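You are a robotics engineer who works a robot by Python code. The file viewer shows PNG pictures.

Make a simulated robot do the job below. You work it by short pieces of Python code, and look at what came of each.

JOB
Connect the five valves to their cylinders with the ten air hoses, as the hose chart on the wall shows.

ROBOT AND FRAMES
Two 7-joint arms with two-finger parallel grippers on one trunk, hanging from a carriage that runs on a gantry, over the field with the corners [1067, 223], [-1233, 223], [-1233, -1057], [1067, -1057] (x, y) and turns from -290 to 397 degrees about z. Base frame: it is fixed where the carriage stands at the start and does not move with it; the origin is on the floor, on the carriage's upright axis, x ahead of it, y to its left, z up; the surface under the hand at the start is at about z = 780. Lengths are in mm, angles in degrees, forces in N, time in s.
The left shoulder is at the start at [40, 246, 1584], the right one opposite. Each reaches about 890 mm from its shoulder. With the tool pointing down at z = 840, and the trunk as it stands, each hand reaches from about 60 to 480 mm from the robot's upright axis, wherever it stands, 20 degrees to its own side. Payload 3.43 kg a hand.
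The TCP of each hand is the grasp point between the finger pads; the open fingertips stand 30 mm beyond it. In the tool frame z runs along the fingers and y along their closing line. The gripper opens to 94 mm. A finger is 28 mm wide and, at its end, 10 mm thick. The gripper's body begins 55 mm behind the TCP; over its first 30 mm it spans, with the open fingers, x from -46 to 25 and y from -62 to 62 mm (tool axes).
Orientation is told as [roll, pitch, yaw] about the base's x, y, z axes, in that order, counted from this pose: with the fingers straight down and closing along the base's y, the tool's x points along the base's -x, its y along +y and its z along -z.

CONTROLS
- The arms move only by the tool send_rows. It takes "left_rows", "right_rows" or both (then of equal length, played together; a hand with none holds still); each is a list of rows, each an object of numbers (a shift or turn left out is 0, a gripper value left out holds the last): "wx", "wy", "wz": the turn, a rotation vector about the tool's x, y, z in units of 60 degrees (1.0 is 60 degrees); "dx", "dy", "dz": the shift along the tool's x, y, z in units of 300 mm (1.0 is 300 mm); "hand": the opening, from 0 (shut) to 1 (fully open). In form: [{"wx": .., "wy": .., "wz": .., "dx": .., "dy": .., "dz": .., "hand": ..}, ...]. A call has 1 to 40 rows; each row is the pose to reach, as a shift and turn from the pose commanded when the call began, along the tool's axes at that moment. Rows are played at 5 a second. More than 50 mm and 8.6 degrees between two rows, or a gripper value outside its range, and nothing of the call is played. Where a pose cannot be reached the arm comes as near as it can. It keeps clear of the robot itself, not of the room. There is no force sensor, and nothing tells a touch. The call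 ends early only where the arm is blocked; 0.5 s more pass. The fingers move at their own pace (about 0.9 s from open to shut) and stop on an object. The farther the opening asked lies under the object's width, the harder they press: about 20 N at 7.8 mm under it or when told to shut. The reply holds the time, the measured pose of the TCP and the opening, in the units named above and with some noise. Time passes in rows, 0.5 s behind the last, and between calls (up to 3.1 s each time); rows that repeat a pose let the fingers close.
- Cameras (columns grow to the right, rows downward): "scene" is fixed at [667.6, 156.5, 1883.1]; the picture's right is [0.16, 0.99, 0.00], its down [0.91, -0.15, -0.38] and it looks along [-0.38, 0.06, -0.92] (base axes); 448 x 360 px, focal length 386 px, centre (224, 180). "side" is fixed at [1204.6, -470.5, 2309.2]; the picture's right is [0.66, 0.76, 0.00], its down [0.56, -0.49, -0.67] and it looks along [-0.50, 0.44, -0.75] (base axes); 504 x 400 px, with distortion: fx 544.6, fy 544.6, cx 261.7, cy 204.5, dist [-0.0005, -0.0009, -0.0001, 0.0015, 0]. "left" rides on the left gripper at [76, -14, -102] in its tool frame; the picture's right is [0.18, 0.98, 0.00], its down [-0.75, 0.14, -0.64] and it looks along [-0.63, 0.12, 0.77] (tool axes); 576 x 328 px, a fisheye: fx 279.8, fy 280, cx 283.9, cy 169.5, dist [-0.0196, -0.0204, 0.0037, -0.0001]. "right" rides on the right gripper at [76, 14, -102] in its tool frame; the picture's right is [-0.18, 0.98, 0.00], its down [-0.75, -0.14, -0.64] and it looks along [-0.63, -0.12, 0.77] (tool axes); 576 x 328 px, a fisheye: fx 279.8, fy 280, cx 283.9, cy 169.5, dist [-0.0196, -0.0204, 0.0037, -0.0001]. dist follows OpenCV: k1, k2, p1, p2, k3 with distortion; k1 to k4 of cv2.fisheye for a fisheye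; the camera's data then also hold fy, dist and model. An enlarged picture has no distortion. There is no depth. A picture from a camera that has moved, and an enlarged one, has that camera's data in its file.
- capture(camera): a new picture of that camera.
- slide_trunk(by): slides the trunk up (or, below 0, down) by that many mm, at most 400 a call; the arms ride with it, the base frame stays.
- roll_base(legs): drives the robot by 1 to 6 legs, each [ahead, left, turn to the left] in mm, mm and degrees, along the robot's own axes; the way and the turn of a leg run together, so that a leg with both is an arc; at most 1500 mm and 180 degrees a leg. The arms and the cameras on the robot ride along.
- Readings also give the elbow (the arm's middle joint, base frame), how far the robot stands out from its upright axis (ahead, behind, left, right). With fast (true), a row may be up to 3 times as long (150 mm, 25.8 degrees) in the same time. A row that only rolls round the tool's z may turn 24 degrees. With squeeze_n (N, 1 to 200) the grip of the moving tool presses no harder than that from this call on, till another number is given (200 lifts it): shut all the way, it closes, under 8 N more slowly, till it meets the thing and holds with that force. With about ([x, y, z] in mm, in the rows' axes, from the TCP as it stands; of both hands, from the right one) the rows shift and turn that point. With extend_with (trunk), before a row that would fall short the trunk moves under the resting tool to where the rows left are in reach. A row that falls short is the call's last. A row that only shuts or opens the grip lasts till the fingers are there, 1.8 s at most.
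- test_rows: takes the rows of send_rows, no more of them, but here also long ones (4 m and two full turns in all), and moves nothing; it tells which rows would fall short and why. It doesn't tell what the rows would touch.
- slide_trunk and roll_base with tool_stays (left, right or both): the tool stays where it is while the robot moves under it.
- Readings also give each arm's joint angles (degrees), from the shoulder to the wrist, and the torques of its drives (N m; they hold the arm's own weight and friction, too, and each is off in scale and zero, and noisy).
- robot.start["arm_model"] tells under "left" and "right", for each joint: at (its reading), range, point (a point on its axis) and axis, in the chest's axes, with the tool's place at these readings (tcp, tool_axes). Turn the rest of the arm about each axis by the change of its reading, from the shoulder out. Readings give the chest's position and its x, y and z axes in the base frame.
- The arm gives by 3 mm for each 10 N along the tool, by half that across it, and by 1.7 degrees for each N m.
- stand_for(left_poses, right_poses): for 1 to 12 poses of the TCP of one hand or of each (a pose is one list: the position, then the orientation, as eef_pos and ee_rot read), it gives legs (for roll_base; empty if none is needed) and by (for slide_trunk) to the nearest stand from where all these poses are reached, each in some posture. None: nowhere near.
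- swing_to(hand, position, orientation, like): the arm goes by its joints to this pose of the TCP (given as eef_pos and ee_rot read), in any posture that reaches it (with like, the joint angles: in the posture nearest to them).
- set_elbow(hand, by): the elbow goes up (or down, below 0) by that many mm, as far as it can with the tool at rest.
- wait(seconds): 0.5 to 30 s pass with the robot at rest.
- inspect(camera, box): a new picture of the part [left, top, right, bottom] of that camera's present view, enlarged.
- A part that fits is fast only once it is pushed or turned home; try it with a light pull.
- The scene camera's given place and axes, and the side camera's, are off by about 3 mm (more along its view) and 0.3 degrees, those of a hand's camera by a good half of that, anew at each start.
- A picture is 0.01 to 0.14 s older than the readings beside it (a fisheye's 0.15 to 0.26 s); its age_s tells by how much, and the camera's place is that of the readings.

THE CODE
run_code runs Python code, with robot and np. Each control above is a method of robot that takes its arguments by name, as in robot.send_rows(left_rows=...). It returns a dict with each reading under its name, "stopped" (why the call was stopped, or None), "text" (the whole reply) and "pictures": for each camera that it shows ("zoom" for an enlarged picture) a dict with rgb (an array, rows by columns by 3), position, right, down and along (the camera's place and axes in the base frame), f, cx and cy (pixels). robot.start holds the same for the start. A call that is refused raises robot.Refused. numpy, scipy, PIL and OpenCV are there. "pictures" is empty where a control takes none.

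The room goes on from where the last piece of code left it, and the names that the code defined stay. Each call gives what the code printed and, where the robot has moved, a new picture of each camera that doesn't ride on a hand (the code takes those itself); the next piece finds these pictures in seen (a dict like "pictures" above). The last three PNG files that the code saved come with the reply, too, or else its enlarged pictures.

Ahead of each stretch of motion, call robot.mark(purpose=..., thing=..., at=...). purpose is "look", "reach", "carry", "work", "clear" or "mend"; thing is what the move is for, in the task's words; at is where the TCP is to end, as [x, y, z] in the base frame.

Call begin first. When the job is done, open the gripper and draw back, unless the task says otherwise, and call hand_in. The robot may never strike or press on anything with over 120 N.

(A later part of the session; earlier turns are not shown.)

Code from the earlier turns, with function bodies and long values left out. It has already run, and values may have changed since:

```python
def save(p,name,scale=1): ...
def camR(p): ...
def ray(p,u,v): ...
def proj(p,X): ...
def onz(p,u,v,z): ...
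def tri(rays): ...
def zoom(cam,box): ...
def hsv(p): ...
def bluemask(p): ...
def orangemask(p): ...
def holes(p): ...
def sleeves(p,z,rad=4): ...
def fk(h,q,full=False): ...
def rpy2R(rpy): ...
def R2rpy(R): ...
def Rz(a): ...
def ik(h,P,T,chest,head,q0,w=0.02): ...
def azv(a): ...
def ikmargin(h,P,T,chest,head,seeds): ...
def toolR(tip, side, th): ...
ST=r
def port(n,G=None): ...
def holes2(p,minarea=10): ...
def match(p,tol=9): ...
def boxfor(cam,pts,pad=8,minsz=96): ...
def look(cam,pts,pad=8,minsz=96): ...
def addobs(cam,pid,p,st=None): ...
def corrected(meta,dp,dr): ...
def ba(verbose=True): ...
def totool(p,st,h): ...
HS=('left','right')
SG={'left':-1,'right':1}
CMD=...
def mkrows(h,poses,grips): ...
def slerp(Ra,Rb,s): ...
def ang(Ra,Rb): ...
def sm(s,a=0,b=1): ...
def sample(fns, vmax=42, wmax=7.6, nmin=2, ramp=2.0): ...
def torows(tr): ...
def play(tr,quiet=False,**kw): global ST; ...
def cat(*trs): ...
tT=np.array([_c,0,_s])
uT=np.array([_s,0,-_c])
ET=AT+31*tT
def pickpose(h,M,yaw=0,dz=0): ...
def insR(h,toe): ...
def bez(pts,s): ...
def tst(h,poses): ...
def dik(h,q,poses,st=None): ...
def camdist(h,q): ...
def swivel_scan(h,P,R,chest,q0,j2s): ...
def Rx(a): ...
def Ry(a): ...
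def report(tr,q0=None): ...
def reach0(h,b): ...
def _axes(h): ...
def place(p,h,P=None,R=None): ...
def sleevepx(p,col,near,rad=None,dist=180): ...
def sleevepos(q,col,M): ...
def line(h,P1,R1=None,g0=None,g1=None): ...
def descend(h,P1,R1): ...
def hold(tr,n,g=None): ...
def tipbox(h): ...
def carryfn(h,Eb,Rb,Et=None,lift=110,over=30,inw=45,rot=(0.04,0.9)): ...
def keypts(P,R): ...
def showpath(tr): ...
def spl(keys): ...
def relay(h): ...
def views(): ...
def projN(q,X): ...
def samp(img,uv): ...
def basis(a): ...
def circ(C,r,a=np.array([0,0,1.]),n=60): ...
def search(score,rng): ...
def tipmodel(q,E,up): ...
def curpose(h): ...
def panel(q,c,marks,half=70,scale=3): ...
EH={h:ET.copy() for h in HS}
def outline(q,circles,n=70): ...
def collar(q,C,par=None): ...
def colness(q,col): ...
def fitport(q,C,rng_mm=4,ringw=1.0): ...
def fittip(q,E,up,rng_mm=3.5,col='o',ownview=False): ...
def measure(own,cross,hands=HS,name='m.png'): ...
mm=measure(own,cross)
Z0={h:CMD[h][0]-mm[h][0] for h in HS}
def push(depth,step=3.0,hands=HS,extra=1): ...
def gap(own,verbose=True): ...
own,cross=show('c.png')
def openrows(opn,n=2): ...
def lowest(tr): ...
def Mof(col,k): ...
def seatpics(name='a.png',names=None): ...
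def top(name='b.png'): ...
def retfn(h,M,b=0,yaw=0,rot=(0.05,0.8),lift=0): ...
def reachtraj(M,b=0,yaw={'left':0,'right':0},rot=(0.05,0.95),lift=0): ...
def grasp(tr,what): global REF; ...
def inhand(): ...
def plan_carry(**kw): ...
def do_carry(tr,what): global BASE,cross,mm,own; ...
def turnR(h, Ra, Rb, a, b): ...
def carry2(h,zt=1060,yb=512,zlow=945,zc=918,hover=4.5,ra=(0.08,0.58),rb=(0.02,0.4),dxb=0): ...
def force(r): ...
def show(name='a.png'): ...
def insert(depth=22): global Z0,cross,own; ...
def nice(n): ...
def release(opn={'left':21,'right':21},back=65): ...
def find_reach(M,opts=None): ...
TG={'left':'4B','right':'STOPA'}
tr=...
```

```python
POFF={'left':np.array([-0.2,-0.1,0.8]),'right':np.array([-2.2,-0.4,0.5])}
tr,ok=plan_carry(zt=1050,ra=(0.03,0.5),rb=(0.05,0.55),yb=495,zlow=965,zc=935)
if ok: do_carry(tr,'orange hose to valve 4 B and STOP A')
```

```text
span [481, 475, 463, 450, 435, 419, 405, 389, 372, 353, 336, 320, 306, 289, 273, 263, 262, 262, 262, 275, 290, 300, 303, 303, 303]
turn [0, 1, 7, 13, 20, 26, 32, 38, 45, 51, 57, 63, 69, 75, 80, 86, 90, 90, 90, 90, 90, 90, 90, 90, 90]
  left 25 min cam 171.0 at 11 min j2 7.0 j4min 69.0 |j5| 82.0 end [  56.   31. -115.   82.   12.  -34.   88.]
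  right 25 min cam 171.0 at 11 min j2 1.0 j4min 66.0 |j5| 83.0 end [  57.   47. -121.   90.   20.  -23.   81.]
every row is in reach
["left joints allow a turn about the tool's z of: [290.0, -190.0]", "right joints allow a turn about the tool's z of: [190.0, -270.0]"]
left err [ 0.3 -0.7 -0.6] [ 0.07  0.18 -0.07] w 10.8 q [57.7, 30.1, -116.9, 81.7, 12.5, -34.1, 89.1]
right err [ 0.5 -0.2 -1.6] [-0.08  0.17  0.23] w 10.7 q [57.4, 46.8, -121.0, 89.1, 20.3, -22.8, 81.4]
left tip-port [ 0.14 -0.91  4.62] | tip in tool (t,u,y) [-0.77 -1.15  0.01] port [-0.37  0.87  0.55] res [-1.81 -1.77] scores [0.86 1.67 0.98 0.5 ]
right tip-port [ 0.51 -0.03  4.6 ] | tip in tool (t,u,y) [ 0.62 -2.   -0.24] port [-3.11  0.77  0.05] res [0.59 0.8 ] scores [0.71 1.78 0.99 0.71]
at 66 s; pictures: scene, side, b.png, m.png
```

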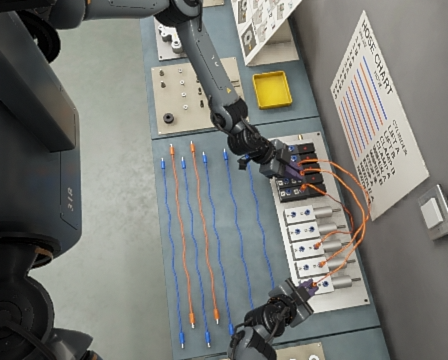

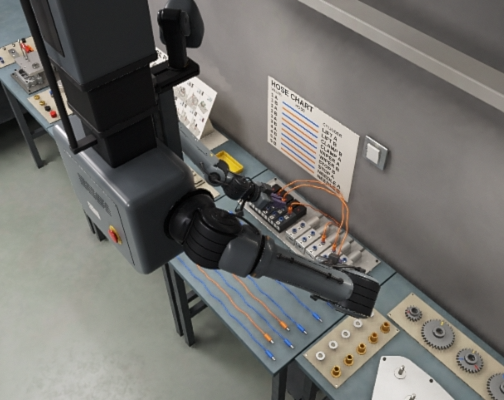

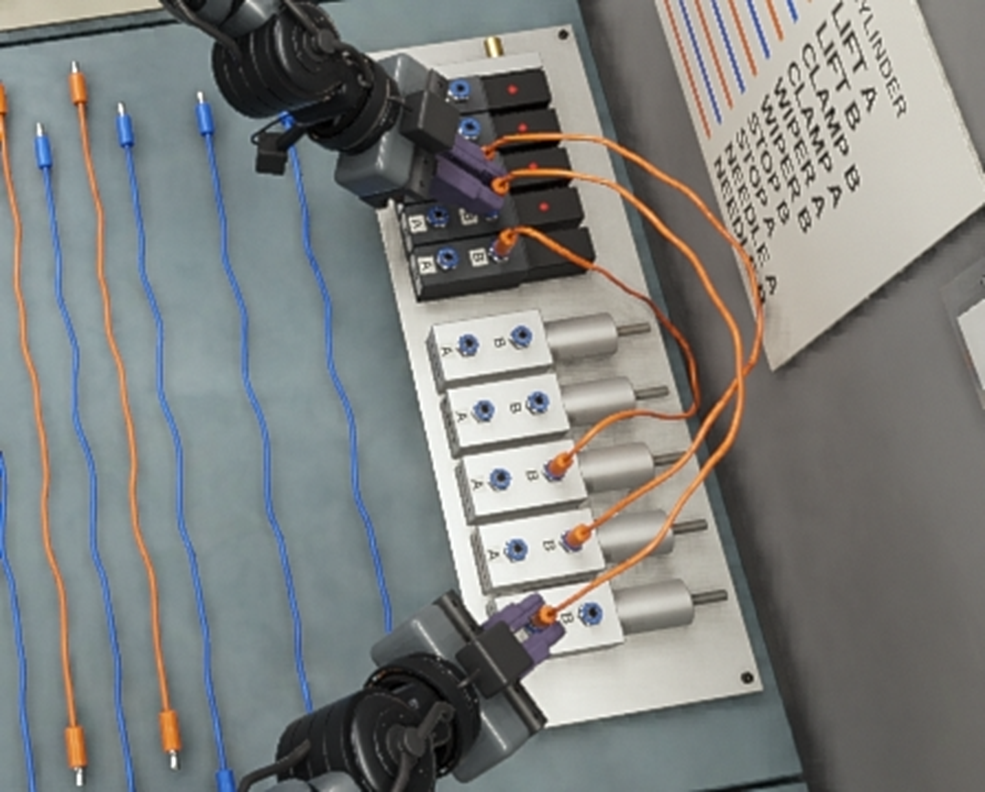

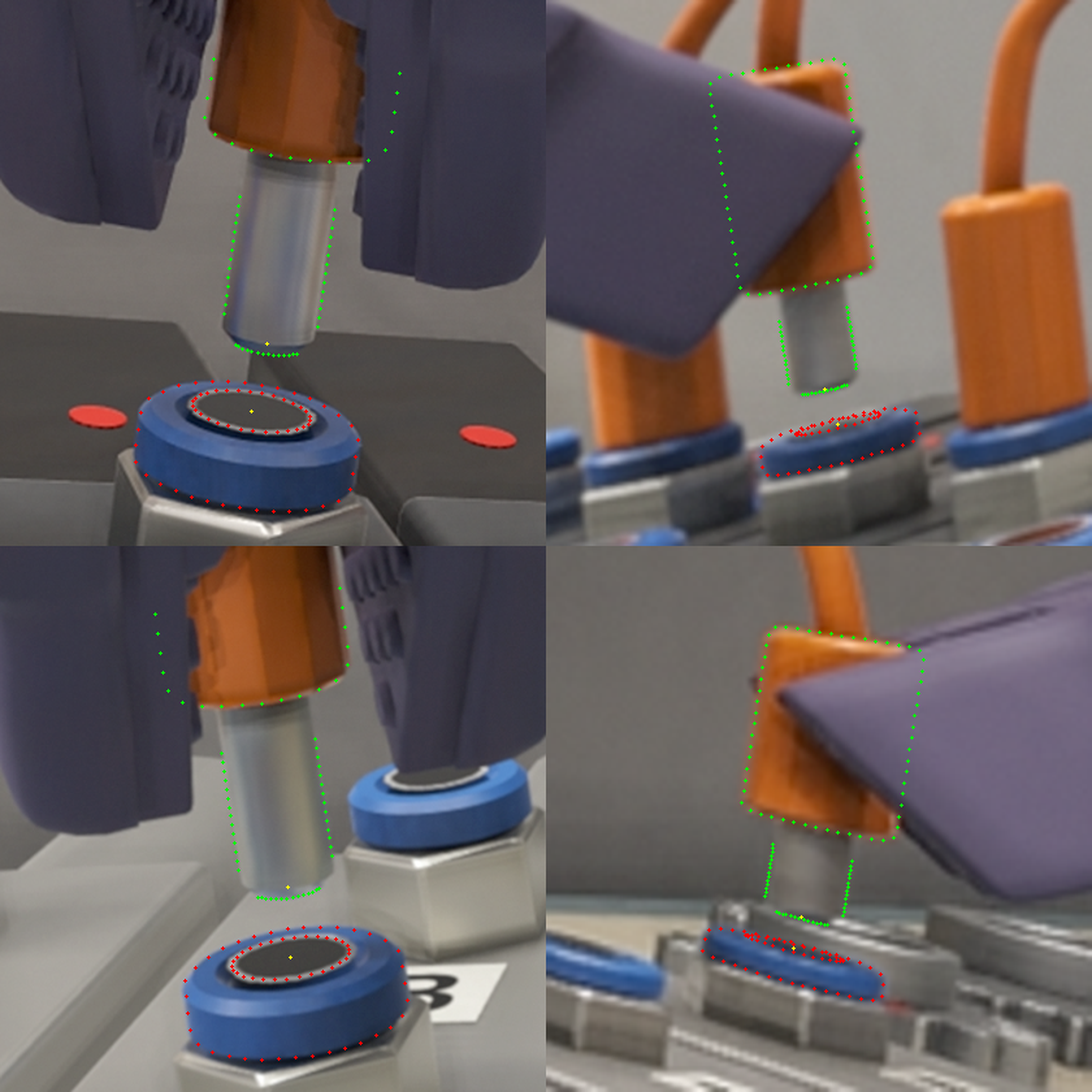

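```python
g=insert()
```

```text
["left joints allow a turn about the tool's z of: [290.0, -190.0]", "right joints allow a turn about the tool's z of: [190.0, -270.0]"]
left err [-0.1 -0.6  7.5] [ 1.02 -0.41  0.  ] w 10.7 q [55.7, 27.7, -118.4, 76.8, 16.1, -32.1, 89.1]
right err [ 1.7 -0.2  7.7] [1.01 0.68 0.03] w 10.7 q [55.2, 44.2, -122.2, 84.6, 24.0, -21.4, 81.9]
{'left': (6.7, -0.2), 'right': (6.1, 2.7)}
left gap 0.22 slip in grip 0.30 scores 0.49 0.40
right gap -0.10 slip in grip 0.28 scores 0.49 0.53
at 68 s; pictures: scene, side, a.png
```

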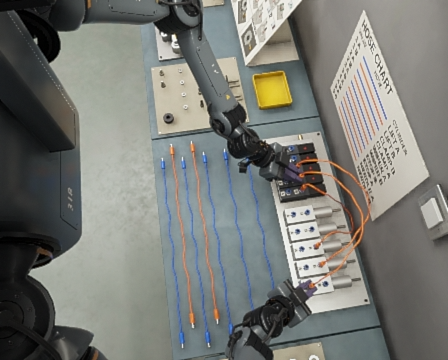

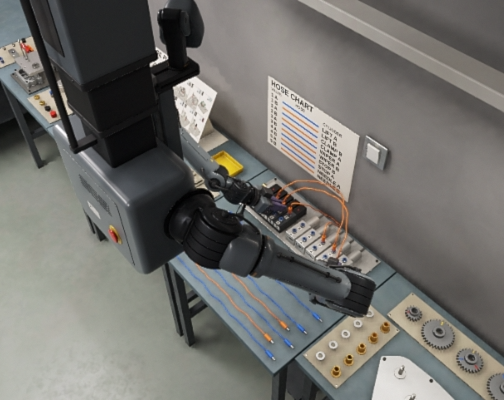

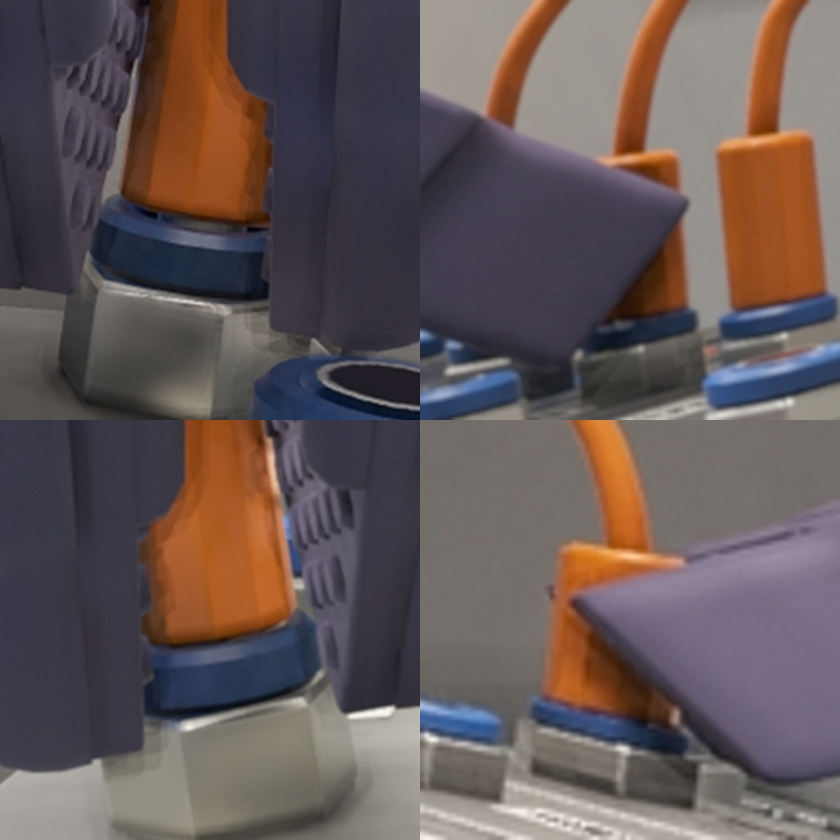

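```python
own,cross=show(); g=gap(own)
```

```text
left gap 0.22 slip in grip 0.29 scores 0.49 0.41
right gap -0.09 slip in grip 0.28 scores 0.49 0.53
at 68 s; pictures: a.png
```

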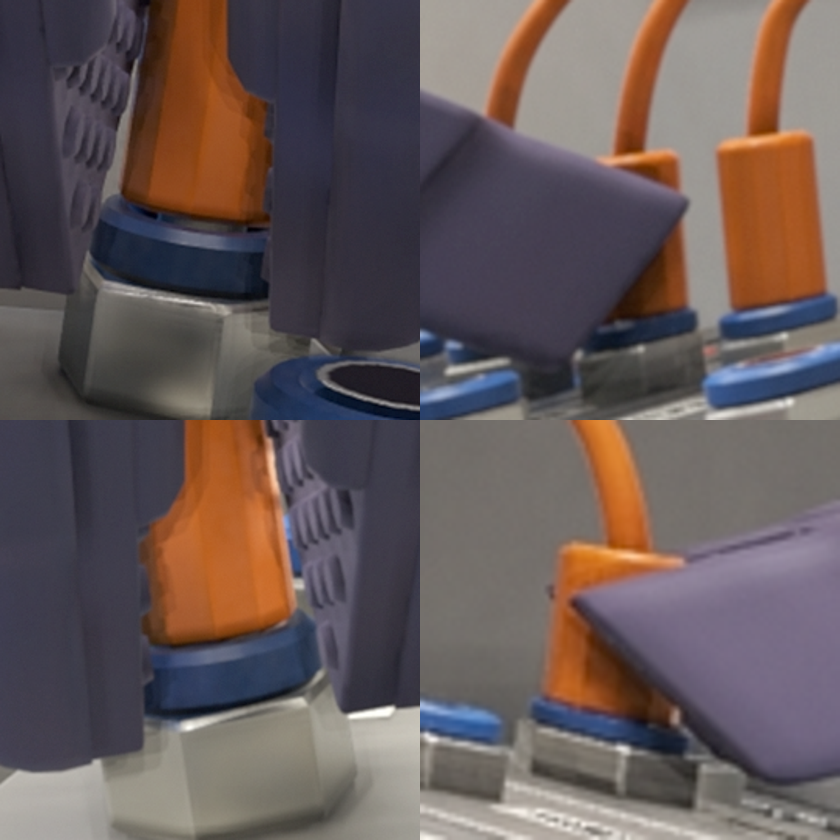

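```python
tr={'left':[(Z0['left']-[0,0,d],CMD['left'][1],None) for d in (24,25,25)],'right':[(Z0['right']-[0,0,d],CMD['right'][1],None) for d in (19,16,14.5)]}
r=play(tr); own,cross=show(); g=gap(own)
```

```text
["left joints allow a turn about the tool's z of: [290.0, -190.0]", "right joints allow a turn about the tool's z of: [190.0, -270.0]"]
left err [-0.   1.4  9.5] [ 1.34 -0.68 -0.05] w 10.7 q [55.4, 27.6, -118.4, 76.4, 16.7, -31.8, 88.9]
right err [1.4 0.2 0.6] [0.34 0.23 0.08] w 10.7 q [55.7, 44.5, -121.9, 85.2, 22.6, -21.8, 82.1]
left gap 0.22 slip in grip 1.14 scores 0.47 0.41
right gap -0.03 slip in grip 0.24 scores 0.50 0.54
at 69 s; pictures: scene, side, a.png
```

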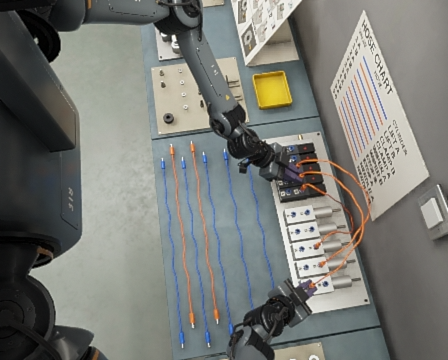

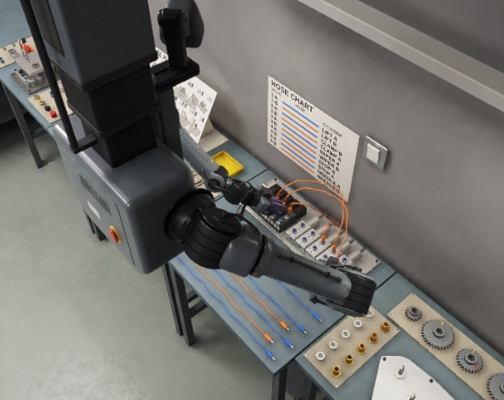

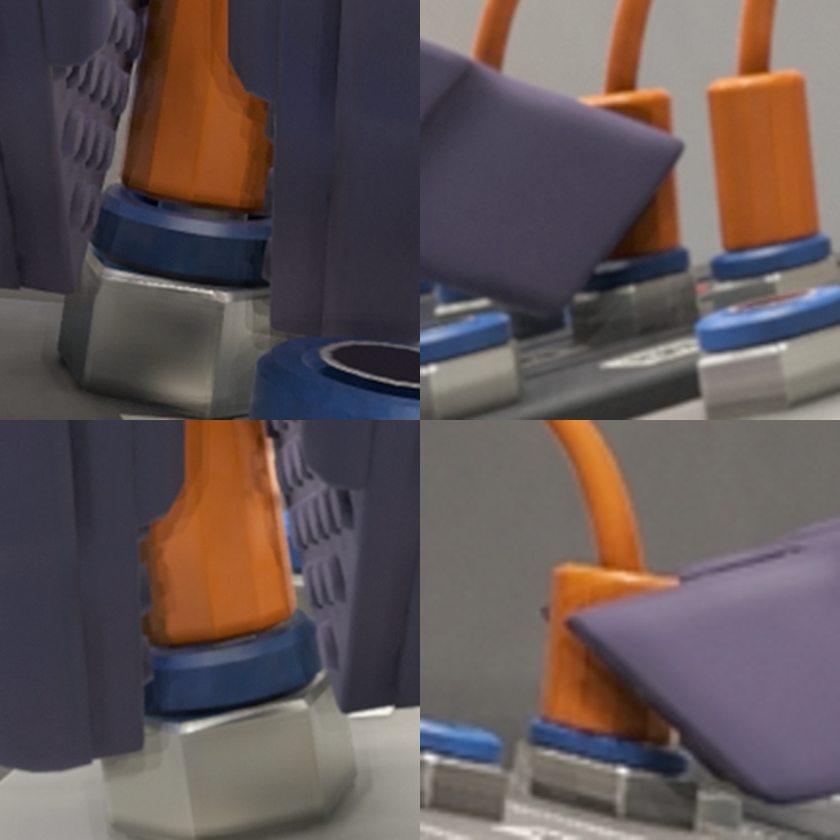

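```python
Z0['left']=Z0['left']-[0,0,0.8]
r=release({'left':18,'right':21}); seatpics('c.png'); top()
HC='b'; tr=find_reach(Mof('b',0))
if tr: r=grasp(tr,'first blue hose, both ends'); print([r[h+'_elbow'] for h in HS])
```

```text
["left joints allow a turn about the tool's z of: [280.0, -180.0]", "right joints allow a turn about the tool's z of: [110.0, -260.0]"]
left err [ 1.2 -0.7  0.6] [ 0.1   0.24 -0.09] w 17.9 q [59.2, 36.8, -120.5, 93.9, 18.1, -39.1, 84.7]
right err [ 0.1  1.4 -1.1] [-0.12  0.02  0.18] w 20.5 q [56.2, 55.2, -120.7, 99.6, 23.2, -24.5, 74.9]
{} every row is in reach
  left 20 min cam 175.0 at 2 min j2 -9.0 j4min 33.0 |j5| 79.0 end [  57.   -9. -137.   33.  -75.  -11.   61.]
  right 20 min cam 176.0 at 3 min j2 0.0 j4min 44.0 |j5| 77.0 end [  60.    0. -135.   44.  -73.  -15.   62.]
["left joints allow a turn about the tool's z of: [230.0, -290.0]", "right joints allow a turn about the tool's z of: [300.0, -240.0]"]
left err [0.5 0.2 0.5] [0.08 0.1  0.04] w 10.8 q [55.7, -8.4, -132.6, 31.2, -75.6, -14.4, 58.2]
right err [-0.8  1.2 -0.5] [0.  0.  0.1] w 10.7 q [58.9, 1.4, -131.1, 42.9, -73.6, -18.1, 59.9]
[[195.8, 167.9, 1226.0], [601.0, 187.0, 1239.5]]
at 77 s; pictures: scene, side, c.png, b.png, a.png
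```

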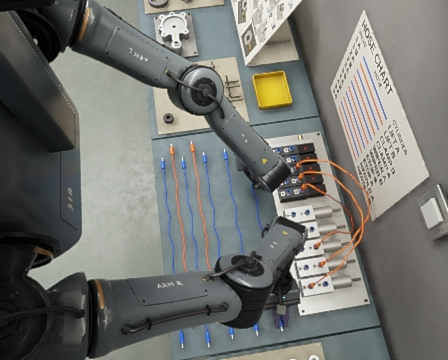

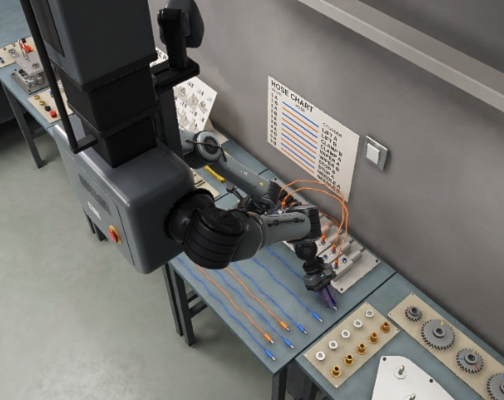

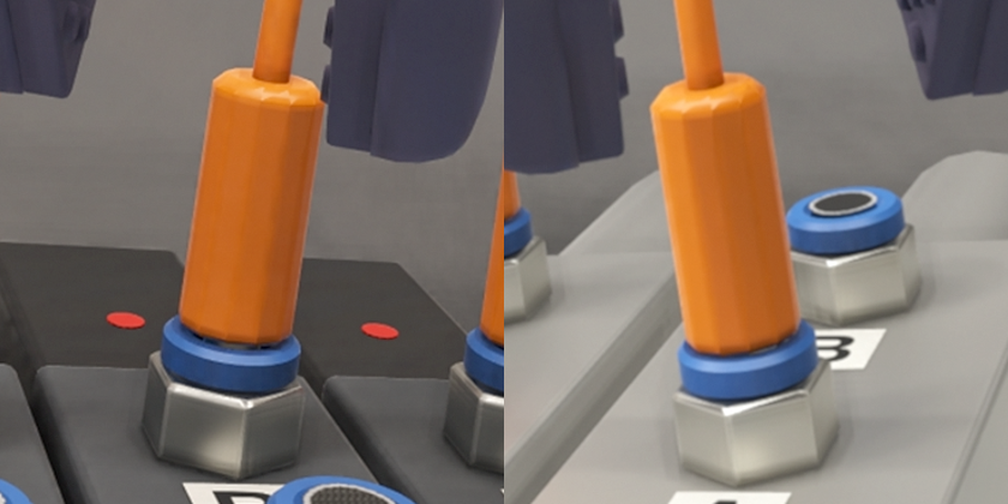

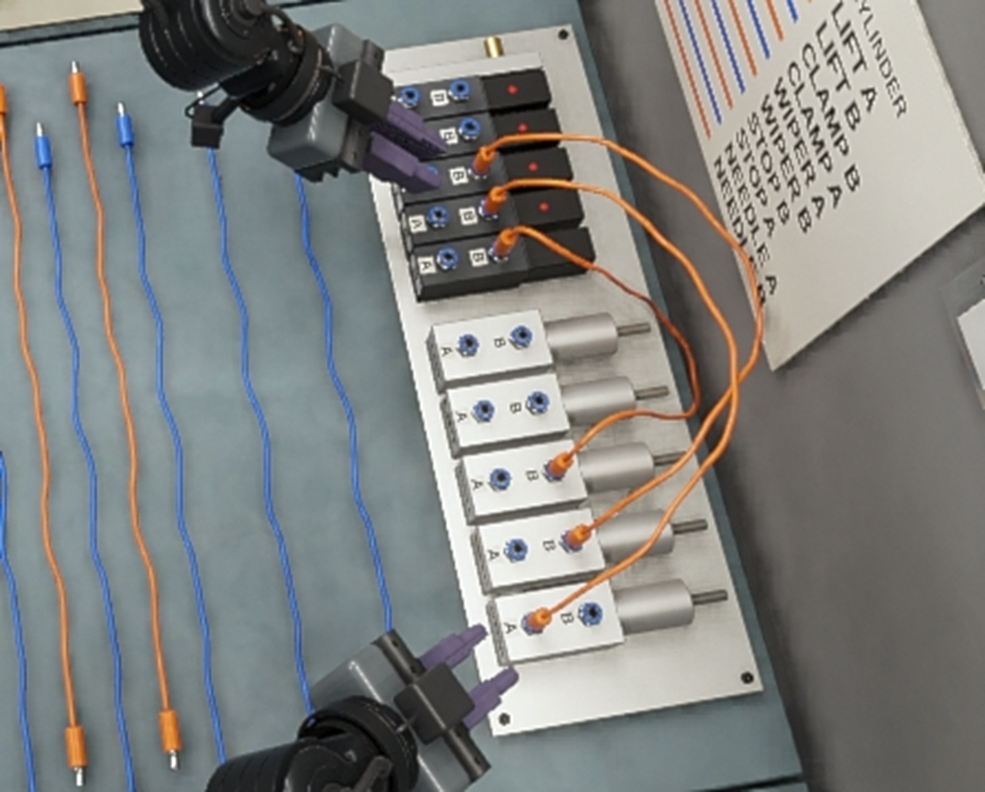

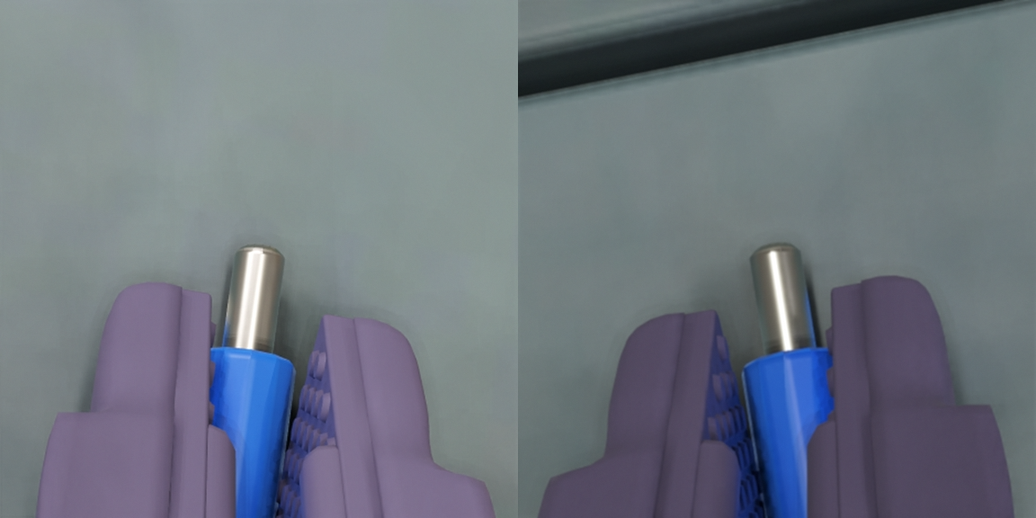

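```python
print('switch',tri([ray(robot.start['pictures']['side'],375,152),ray(robot.start['pictures']['scene'],432,212)]))
TG={'left':'4A','right':'STOPB'}; TOE={'left':22,'right':60}
UOFF={'left':-1.1,'right':-1.2}; POFF={'left':np.array([-0.3,0.7,0.6]),'right':np.array([-2.6,0.3,0.2])}
inhand()
def find_carry(**kw):
    for ra,rb in (((0.03,0.5),(0.05,0.55)),((0.02,0.45),(0.08,0.58)),((0.08,0.58),(0.02,0.45)),((0.01,0.4),(0.15,0.62))):
        tr,ok=plan_carry(ra=ra,rb=rb,**kw)
        if ok: return tr
def carry2(h,zt=1060,yb=512,zlow=945,zc=918,hover=4.5,ra=(0.08,0.58),rb=(0.02,0.4),dxb=0):
    Pa,Ra=CMD[h]; Rb=insR(h,TOE[h]); St=EH[h]-39*tT; Sa=Pa+Ra@St; T=port(TG[h])+POFF[h]; Sb=T+[0,0,39+hover]; i=-SG[h]
    dx=(Sb[0]-Sa[0])*i; x1=Sa[0]+i*10; x2=Sa[0]+i*max(28,dx*.3); x3=Sa[0]+i*max(42,dx*.7); x4=Sa[0]+i*max(42,dx)+dxb*i
    ym=Sa[1]+(400-Sa[1])*.45
    keys=[Sa,[x1,Sa[1],850],[x2,Sa[1]+(400-Sa[1])*.12,930],[x3,ym,zt-45],[x4,400,zt],[x4,yb-25,zt-5],[x4*.6+Sb[0]*.4,yb,(zt+zlow)/2],[Sb[0],yb*.65+Sb[1]*.35,zlow],[Sb[0],Sb[1]+4,zc],Sb]
    f=spl(keys)
    def g(s):
        R=turnR(h,Ra,Rb,sm(s,*ra),sm(s,*rb)); return f(s)-R@St,R,None
    return g
tr=find_carry(zt=1050,yb=495,zlow=990,zc=955)
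if tr: do_carry(tr,'blue hose to valve 4 A and STOP B')
```

```text
switch (array([ 514.26,  575.91, 1195.71]), [np.float64(2.208353144166544), np.float64(2.208353144166279)])
left in hand (t,u,y) [-0.98 -1.1  -0.26] 0.85
right in hand (t,u,y) [ 0.31 -1.2  -0.49] 0.88
span [481, 474, 463, 452, 441, 430, 420, 409, 397, 384, 372, 359, 346, 330, 314, 302, 301, 301, 301, 301, 302, 304, 304, 304, 304]
turn [0, 1, 7, 13, 20, 26, 32, 38, 45, 51, 57, 63, 69, 74, 80, 85, 90, 90, 90, 90, 90, 90, 90, 90, 90]
  left 25 min cam 174.0 at 3 min j2 -7.0 j4min 36.0 |j5| 80.0 end [  54.   33. -116.   88.   17.  -37.   83.]
  right 25 min cam 175.0 at 2 min j2 2.0 j4min 46.0 |j5| 77.0 end [  55.   44. -105.   66.   -3.   22.   58.]
every row is in reach
["left joints allow a turn about the tool's z of: [280.0, -180.0]", "right joints allow a turn about the tool's z of: [250.0, -260.0]"]
left err [0.3 0.1 0. ] [ 0.09 -0.04 -0.2 ] w 10.8 q [50.8, 34.3, -111.0, 87.7, 16.7, -36.5, 79.3]
right err [ 1.4 -0.6 -0.6] [0.11 0.05 0.12] w 10.7 q [54.2, 43.3, -103.0, 65.0, -4.5, 22.3, 56.9]
left tip-port [-1.01 -3.59  5.14] | tip in tool (t,u,y) [-0.27 -1.36 -0.15] port [ 0.71  4.57 -0.75] res [-0.57 -4.1 ] scores [1.02 1.22 1.25 0.31]
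right tip-port [-0.    0.78  4.22] | tip in tool (t,u,y) [ 0.67 -2.29 -0.53] port [-3.52  0.1   0.12] res [-0.35 -0.18] scores [0.94 1.65 1.14 0.74]
at 83 s; pictures: scene, side, b.png, m.png
```

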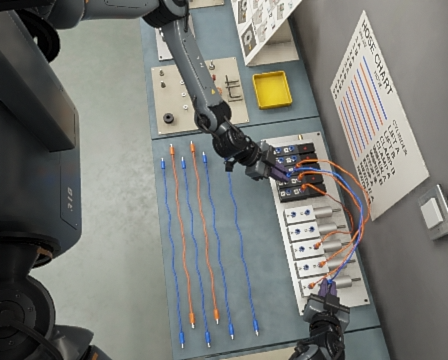

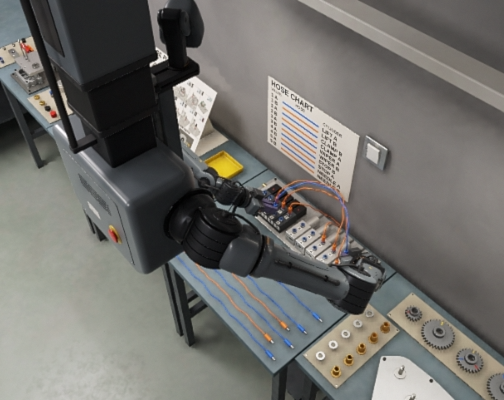

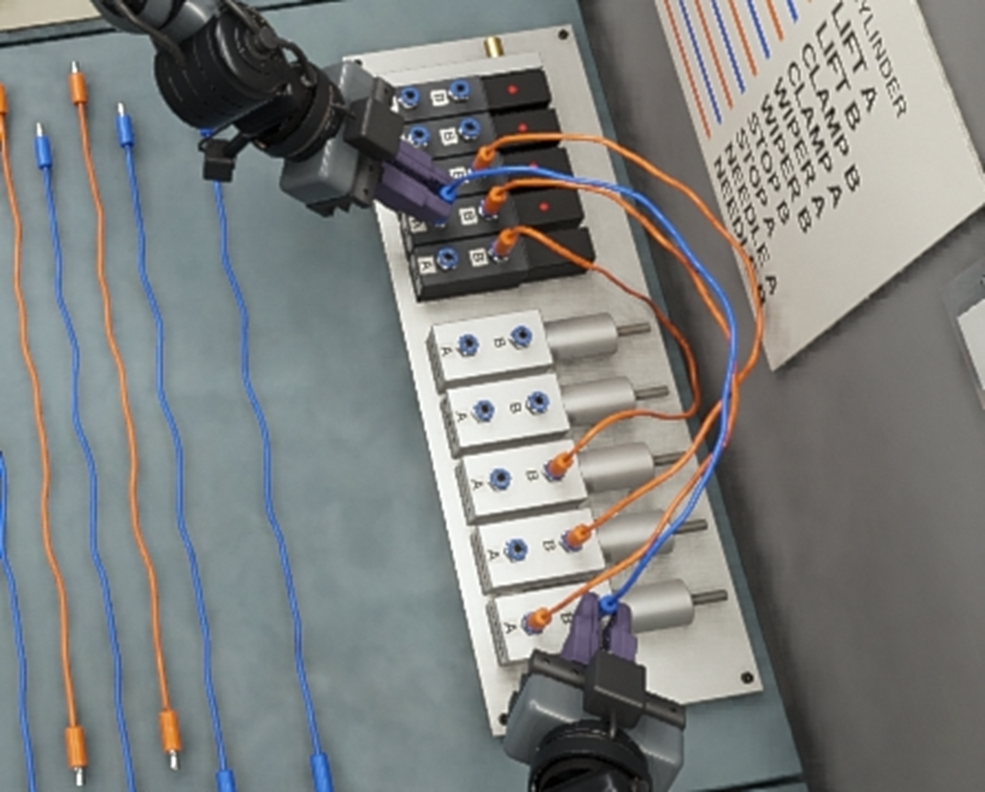

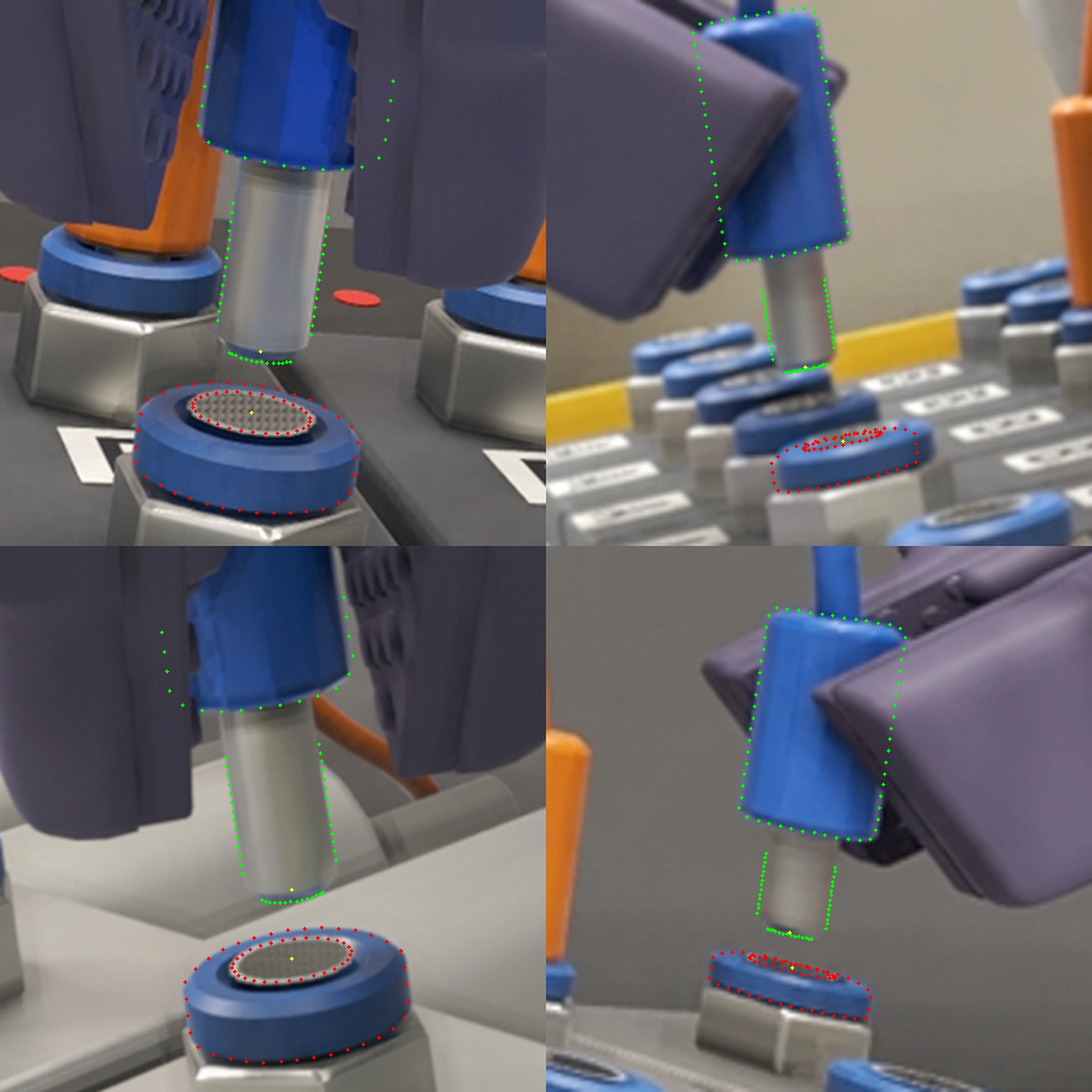

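```python
def measure(own,cross,hands=HS,name='m.png'):
    out={}; pans=[]
    def tri2(r):
        (o1,d1),(o2,d2)=r; s=np.linalg.lstsq(np.c_[d1,-d2],o2-o1,rcond=None)[0]; return o1+d1*s[0],(o2+d2*s[1]-o1-d1*s[0])[2]
    for h in hands:
        o=HS[1-HS.index(h)]; P,R=curpose(h); E=P+R@EH[h]; up=-R@tT; C=port(TG[h])+POFF[h]; rt=[];rp=[]; row=[]; sc=[]
        for i,q in enumerate((place(own[h],h,P,R),place(cross[h],o,*curpose(o)))):
            ut,s1,m1=fittip(q,E,up,col=HC,ownview=i==0)
            if i==1:
                (o1,d1)=rp[0]; C=o1+d1*((C-o1)@d1); (o1,d1)=rt[0]; E1=o1+d1*((E-o1)@d1); o2,d2=ray(q,*ut); C=C+(o2+d2*((E1-o2)@d2)-E1)*[0,0,1]
            upx,s2,m2=fitport(q,C,rng_mm=4 if i==0 else 1.9,ringw=1 if i==0 else .4); rt.append(ray(q,*ut)); rp.append(ray(q,*upx)); sc+=[s1,s2]
            k=q['f']/((E-q['position'])@q['along']); cen=upx+(projN(q,[C+[0,0,9 if i==0 else 19]])-projN(q,[C]))[0]
            row.append(panel(q,cen,[(m1,(0,255,0)),(m2,(255,0,0)),([ut,upx],(255,255,0))],half=int((17 if i==0 else 28)*k*np.linalg.norm(E-q['position'])**.5/((E-q['position'])@q['along'])**.5)))
        Xt,e1=tri2(rt); Xp,e2=tri2(rp); out[h]=(Xt-Xp,Xt,Xp)
        print(h,'tip-port',(Xt-Xp).round(2),'| tip in tool (t,u,y)',np.array([(R.T@(Xt-P)-ET)@a for a in(tT,uT,[0,1,0])]).round(2),'port',(Xp-port(TG[h])).round(2),'res',np.round([e1,e2],2),'scores',np.round(sc,2))
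        pans.append(np.hstack(row))
    save(np.vstack(pans),name,1.2); return out
own,cross=views(); mm=measure(own,cross)
```

```text
left tip-port [0.31 0.91 3.63] | tip in tool (t,u,y) [-0.26 -1.35 -0.15] port [-0.61  0.06  0.75] res [-0.56  0.41] scores [1.02 1.17 1.24 0.23]
right tip-port [-0.03  0.8   4.22] | tip in tool (t,u,y) [ 0.67 -2.29 -0.53] port [-3.5   0.08  0.11] res [-0.35 -0.15] scores [0.95 1.71 1.13 0.74]
at 83 s; pictures: m.png
```

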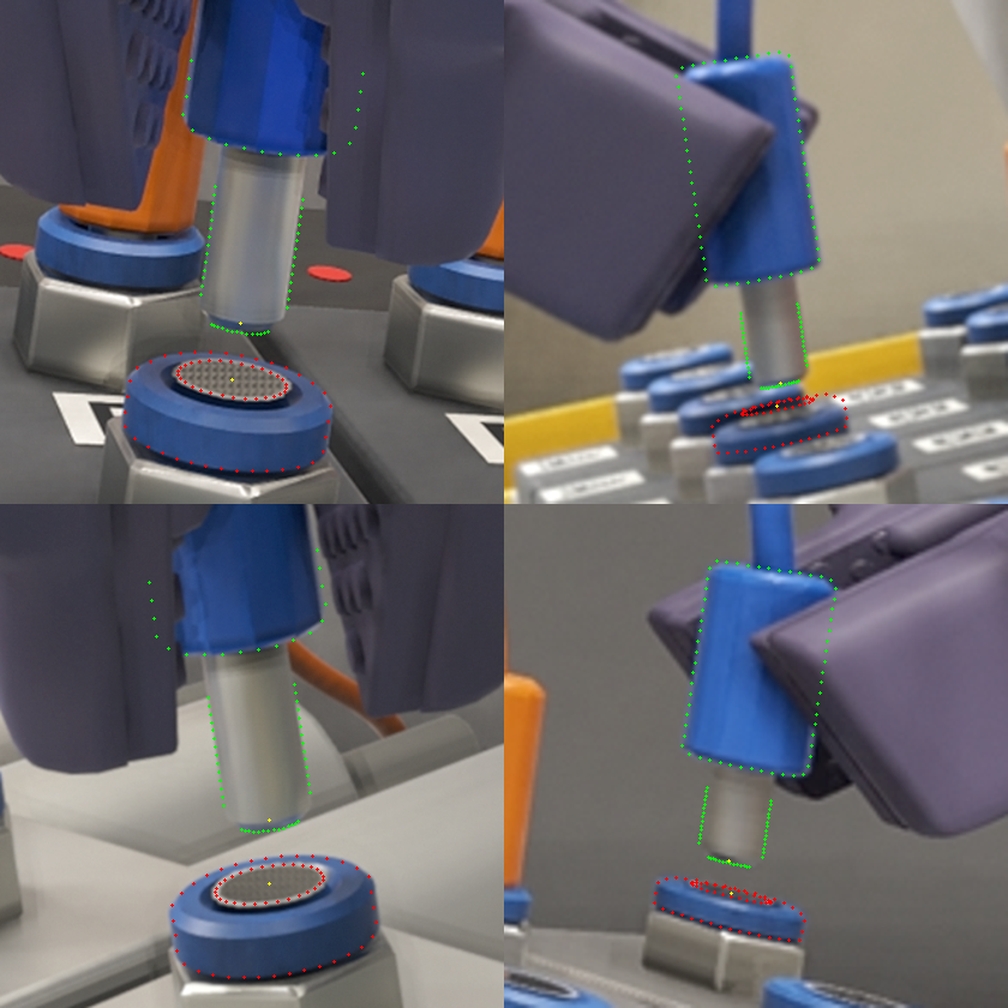

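```python
g=insert()
```

```text
["left joints allow a turn about the tool's z of: [280.0, -190.0]", "right joints allow a turn about the tool's z of: [280.0, -260.0]"]
left err [ 1.8 -0.7  7.2] [ 0.95 -0.59  0.07] w 10.8 q [48.5, 32.5, -111.3, 83.6, 20.1, -34.3, 78.2]
right err [1.2 1.1 6.9] [0.49 1.1  0.65] w 10.7 q [51.4, 40.6, -102.1, 59.3, -2.5, 25.9, 56.0]
{'left': (8.2, 2.0), 'right': (6.6, 15.7)}
left gap -0.76 slip in grip -0.88 scores 0.23 0.34
right gap -0.63 slip in grip -0.13 scores 0.33 0.53
at 85 s; pictures: scene, side, a.png
```

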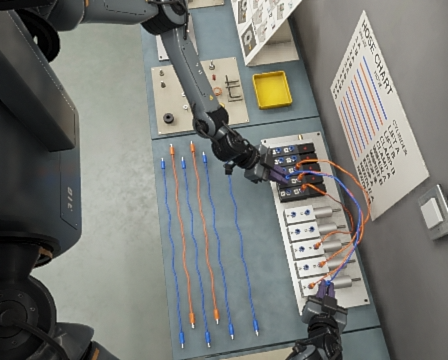

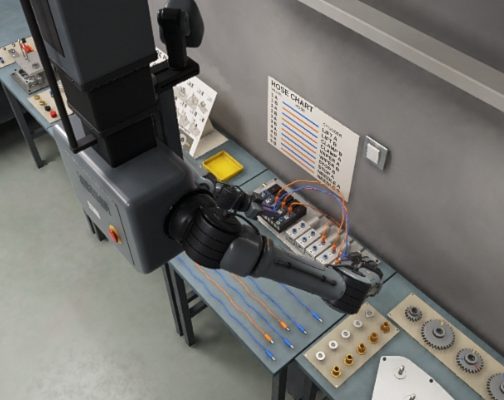

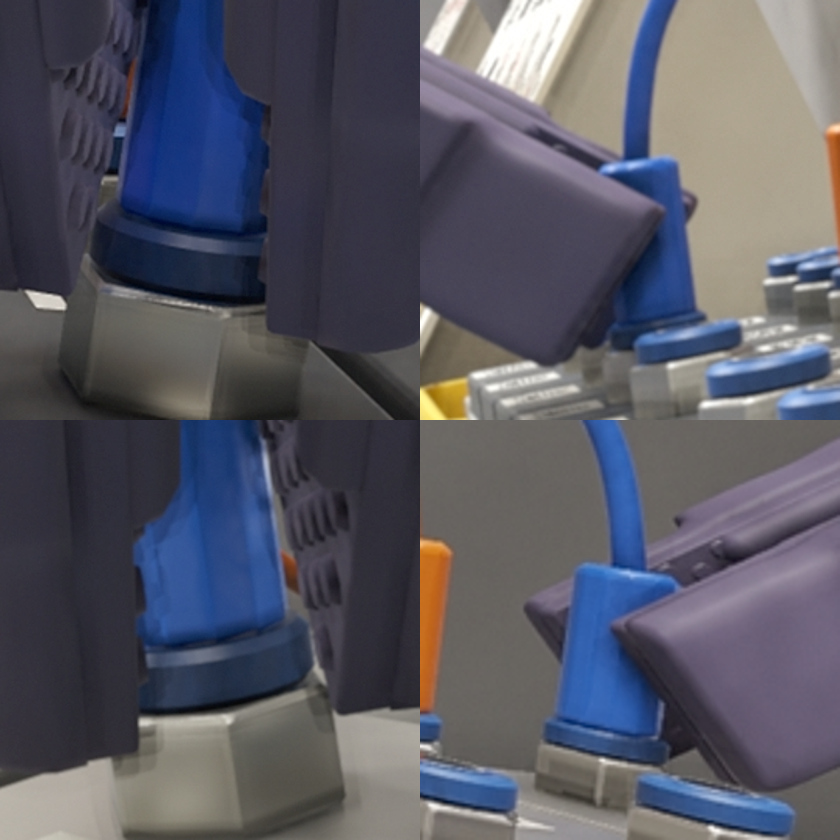

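```python
r=release({'left':21,'right':19}); seatpics('c.png'); top()
HC='b'; tr=find_reach(Mof('b',1))
if tr: lowest(tr); r=grasp(tr,'second blue hose, both ends'); print([r[h+'_elbow'] for h in HS])
```

```text
["left joints allow a turn about the tool's z of: [270.0, -180.0]", "right joints allow a turn about the tool's z of: [250.0, -250.0]"]
left err [ 0.2 -0.5  0.9] [-0.14  0.19 -0.05] w 20.9 q [50.6, 41.4, -113.3, 100.0, 22.7, -41.1, 73.3]
right err [ 0.5 -0.8 -0.6] [-0.16 -0.02 -0.05] w 18.5 q [56.3, 52.4, -104.7, 73.7, -4.5, 22.6, 56.3]
{} every row is in reach
  left 20 min cam 169.0 at 2 min j2 -1.0 j4min 54.0 |j5| 84.0 end [  58.   -1. -131.   54.  -79.  -21.   74.]
  right 20 min cam 171.0 at 16 min j2 8.0 j4min 61.0 |j5| 83.0 end [  59.    8. -127.   61.  -78.  -27.   72.]
left  (251,336,888) (236,314,893) (227,302,891) (218,292,888) (211,285,884) (203,278,880) (196,272,876) (189,266,872) (182,261,869) (176,257,863) (169,253,857) (163,250,850) (157,247,844) (151,244,837) (145,242,830) (139,241,820) (137,241,807) (137,241,794) (137,241,784) (137,241,779)
right  (634,402,888) (643,374,894) (646,356,892) (647,341,889) (648,327,886) (648,315,882) (649,304,878) (649,294,874) (650,284,871) (651,276,865) (651,268,859) (652,261,852) (653,255,846) (654,249,839) (655,245,831) (656,242,821) (656,241,808) (656,241,795) (656,241,785) (656,241,780)
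["left joints allow a turn about the tool's z of: [250.0, -100.0]", "right joints allow a turn about the tool's z of: [100.0, -250.0]"]
left err [ 0.2 -0.5  1.4] [0.15 0.2  0.17] w 10.6 q [58.6, -2.0, -132.5, 54.7, -78.9, -19.7, 75.3]
right err [ 0.1  0.7 -0.9] [ 0.08  0.1  -0.04] w 10.8 q [59.2, 7.7, -128.9, 61.3, -77.6, -25.7, 72.8]
[[157.7, 184.7, 1236.0], [635.3, 191.5, 1243.1]]
at 92 s; pictures: scene, side, c.png, b.png, a.png
```

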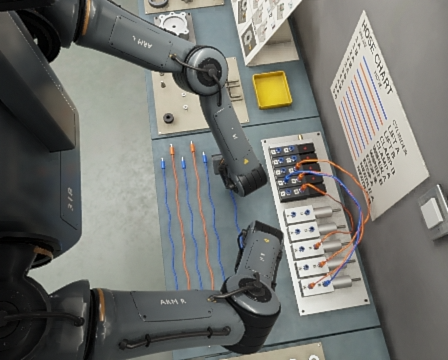

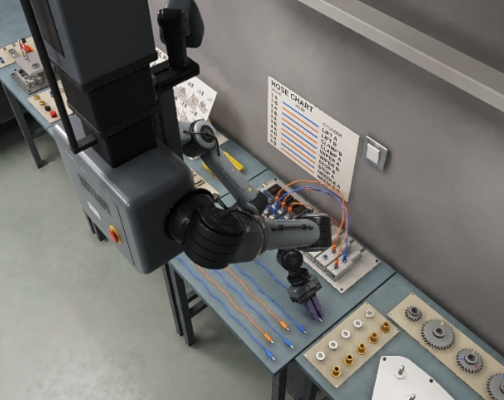

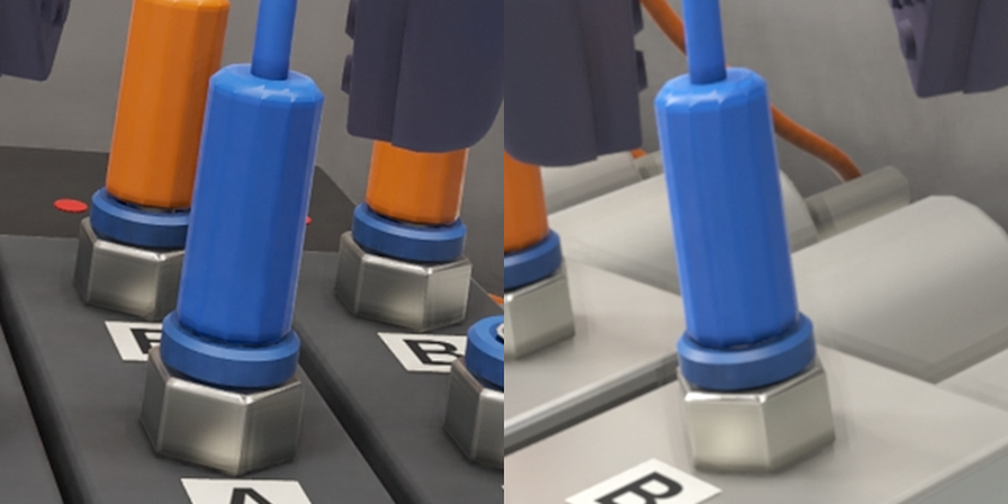

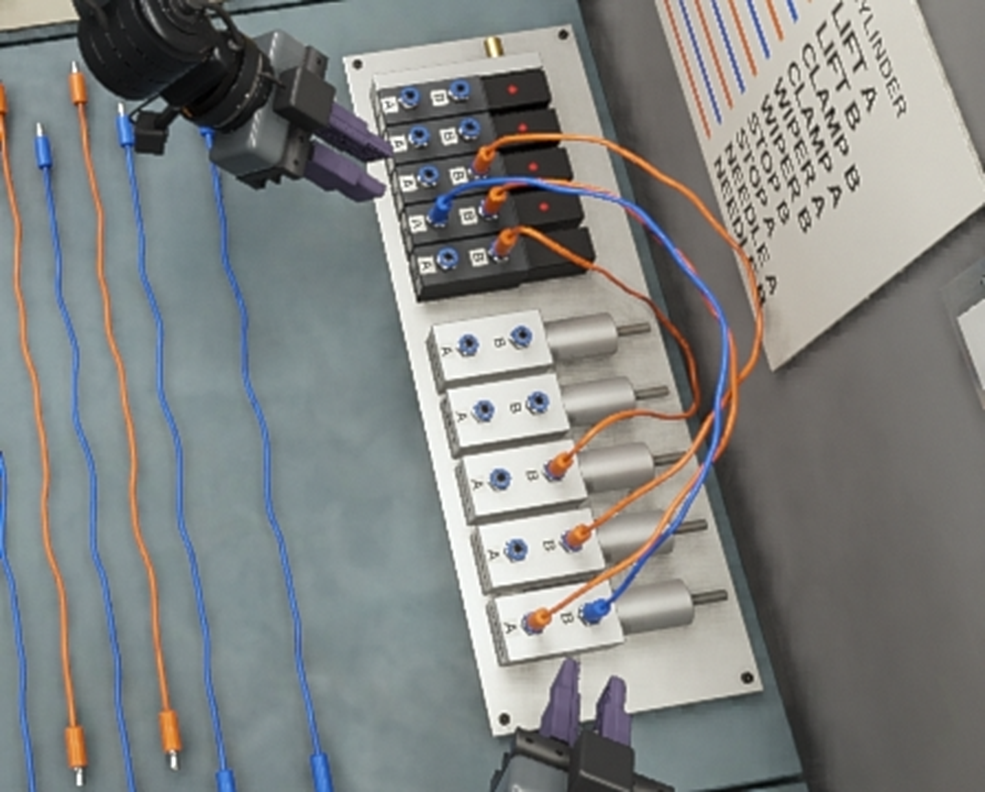

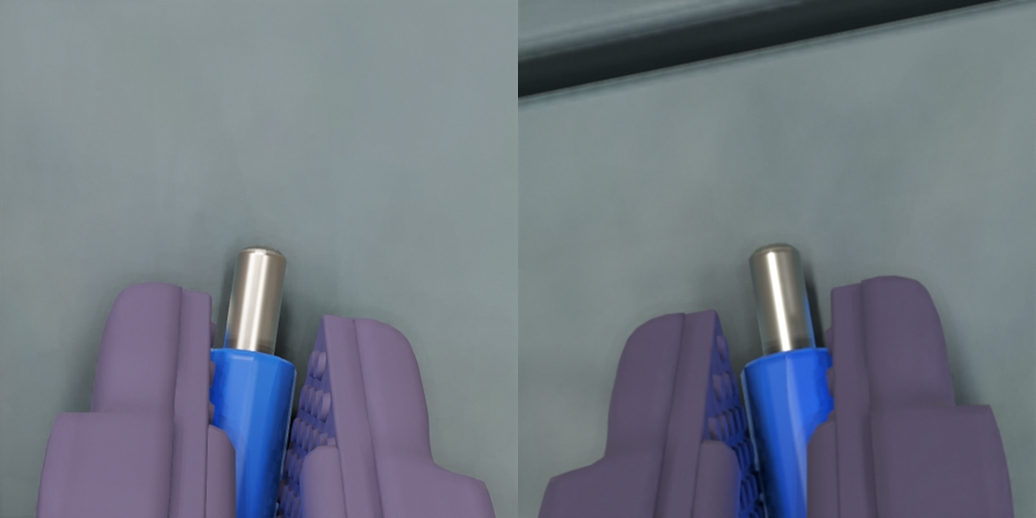

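```python
TG={'left':'2A','right':'CLAMPB'}; TOE={'left':20,'right':20}
UOFF={'left':-1.2,'right':-1.6}; POFF={'left':np.array([-0.5,0.3,0.6]),'right':np.array([-2.6,0.3,0.2])}
inhand()
tr=find_carry(zt=1085,yb=495,zlow=990,zc=945)
if tr: do_carry(tr,'blue hose to valve 2 A and CLAMP B')
```

```text
left in hand (t,u,y) [-1.06 -1.2  -0.02] 0.89
right in hand (t,u,y) [ 0.34 -1.6  -0.65] 0.89
span [481, 475, 463, 448, 426, 403, 382, 361, 339, 315, 291, 269, 247, 222, 196, 174, 169, 168, 168, 168, 169, 170, 173, 173, 173, 173]
turn [0, 1, 6, 13, 19, 25, 31, 38, 44, 50, 55, 61, 67, 73, 78, 84, 89, 90, 90, 90, 90, 90, 90, 90, 90, 90]
  left 26 min cam 173.0 at 2 min j2 -1.0 j4min 57.0 |j5| 82.0 end [  57.   40. -120.   90.   20.  -34.   84.]
  right 26 min cam 172.0 at 2 min j2 8.0 j4min 63.0 |j5| 82.0 end [  58.   18. -117.   76.    8.  -42.   97.]
every row is in reach
["left joints allow a turn about the tool's z of: [270.0, -180.0]", "right joints allow a turn about the tool's z of: [180.0, -300.0]"]
left err [-0.8 -2.  -0.1] [0.14 0.09 0.05] w 10.6 q [56.6, 40.2, -120.3, 89.9, 20.7, -33.8, 84.2]
right err [-0.5  0.3 -1.1] [-0.02  0.06  0.08] w 10.8 q [58.7, 17.7, -118.9, 76.2, 8.3, -42.1, 98.2]
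left tip-port [ 0.05 -0.8   4.03] | tip in tool (t,u,y) [-0.79 -0.06 -0.05] port [-0.91  0.02  0.8 ] res [0.06 0.03] scores [0.98 1.32 0.92 0.61]
right tip-port [-0.55 -0.42  3.45] | tip in tool (t,u,y) [ 0.45 -1.95 -0.66] port [-2.16  1.06  1.13] res [-1.35 -1.28] scores [0.91 1.66 0.56 0.68]
at 98 s; pictures: scene, side, b.png, m.png
```

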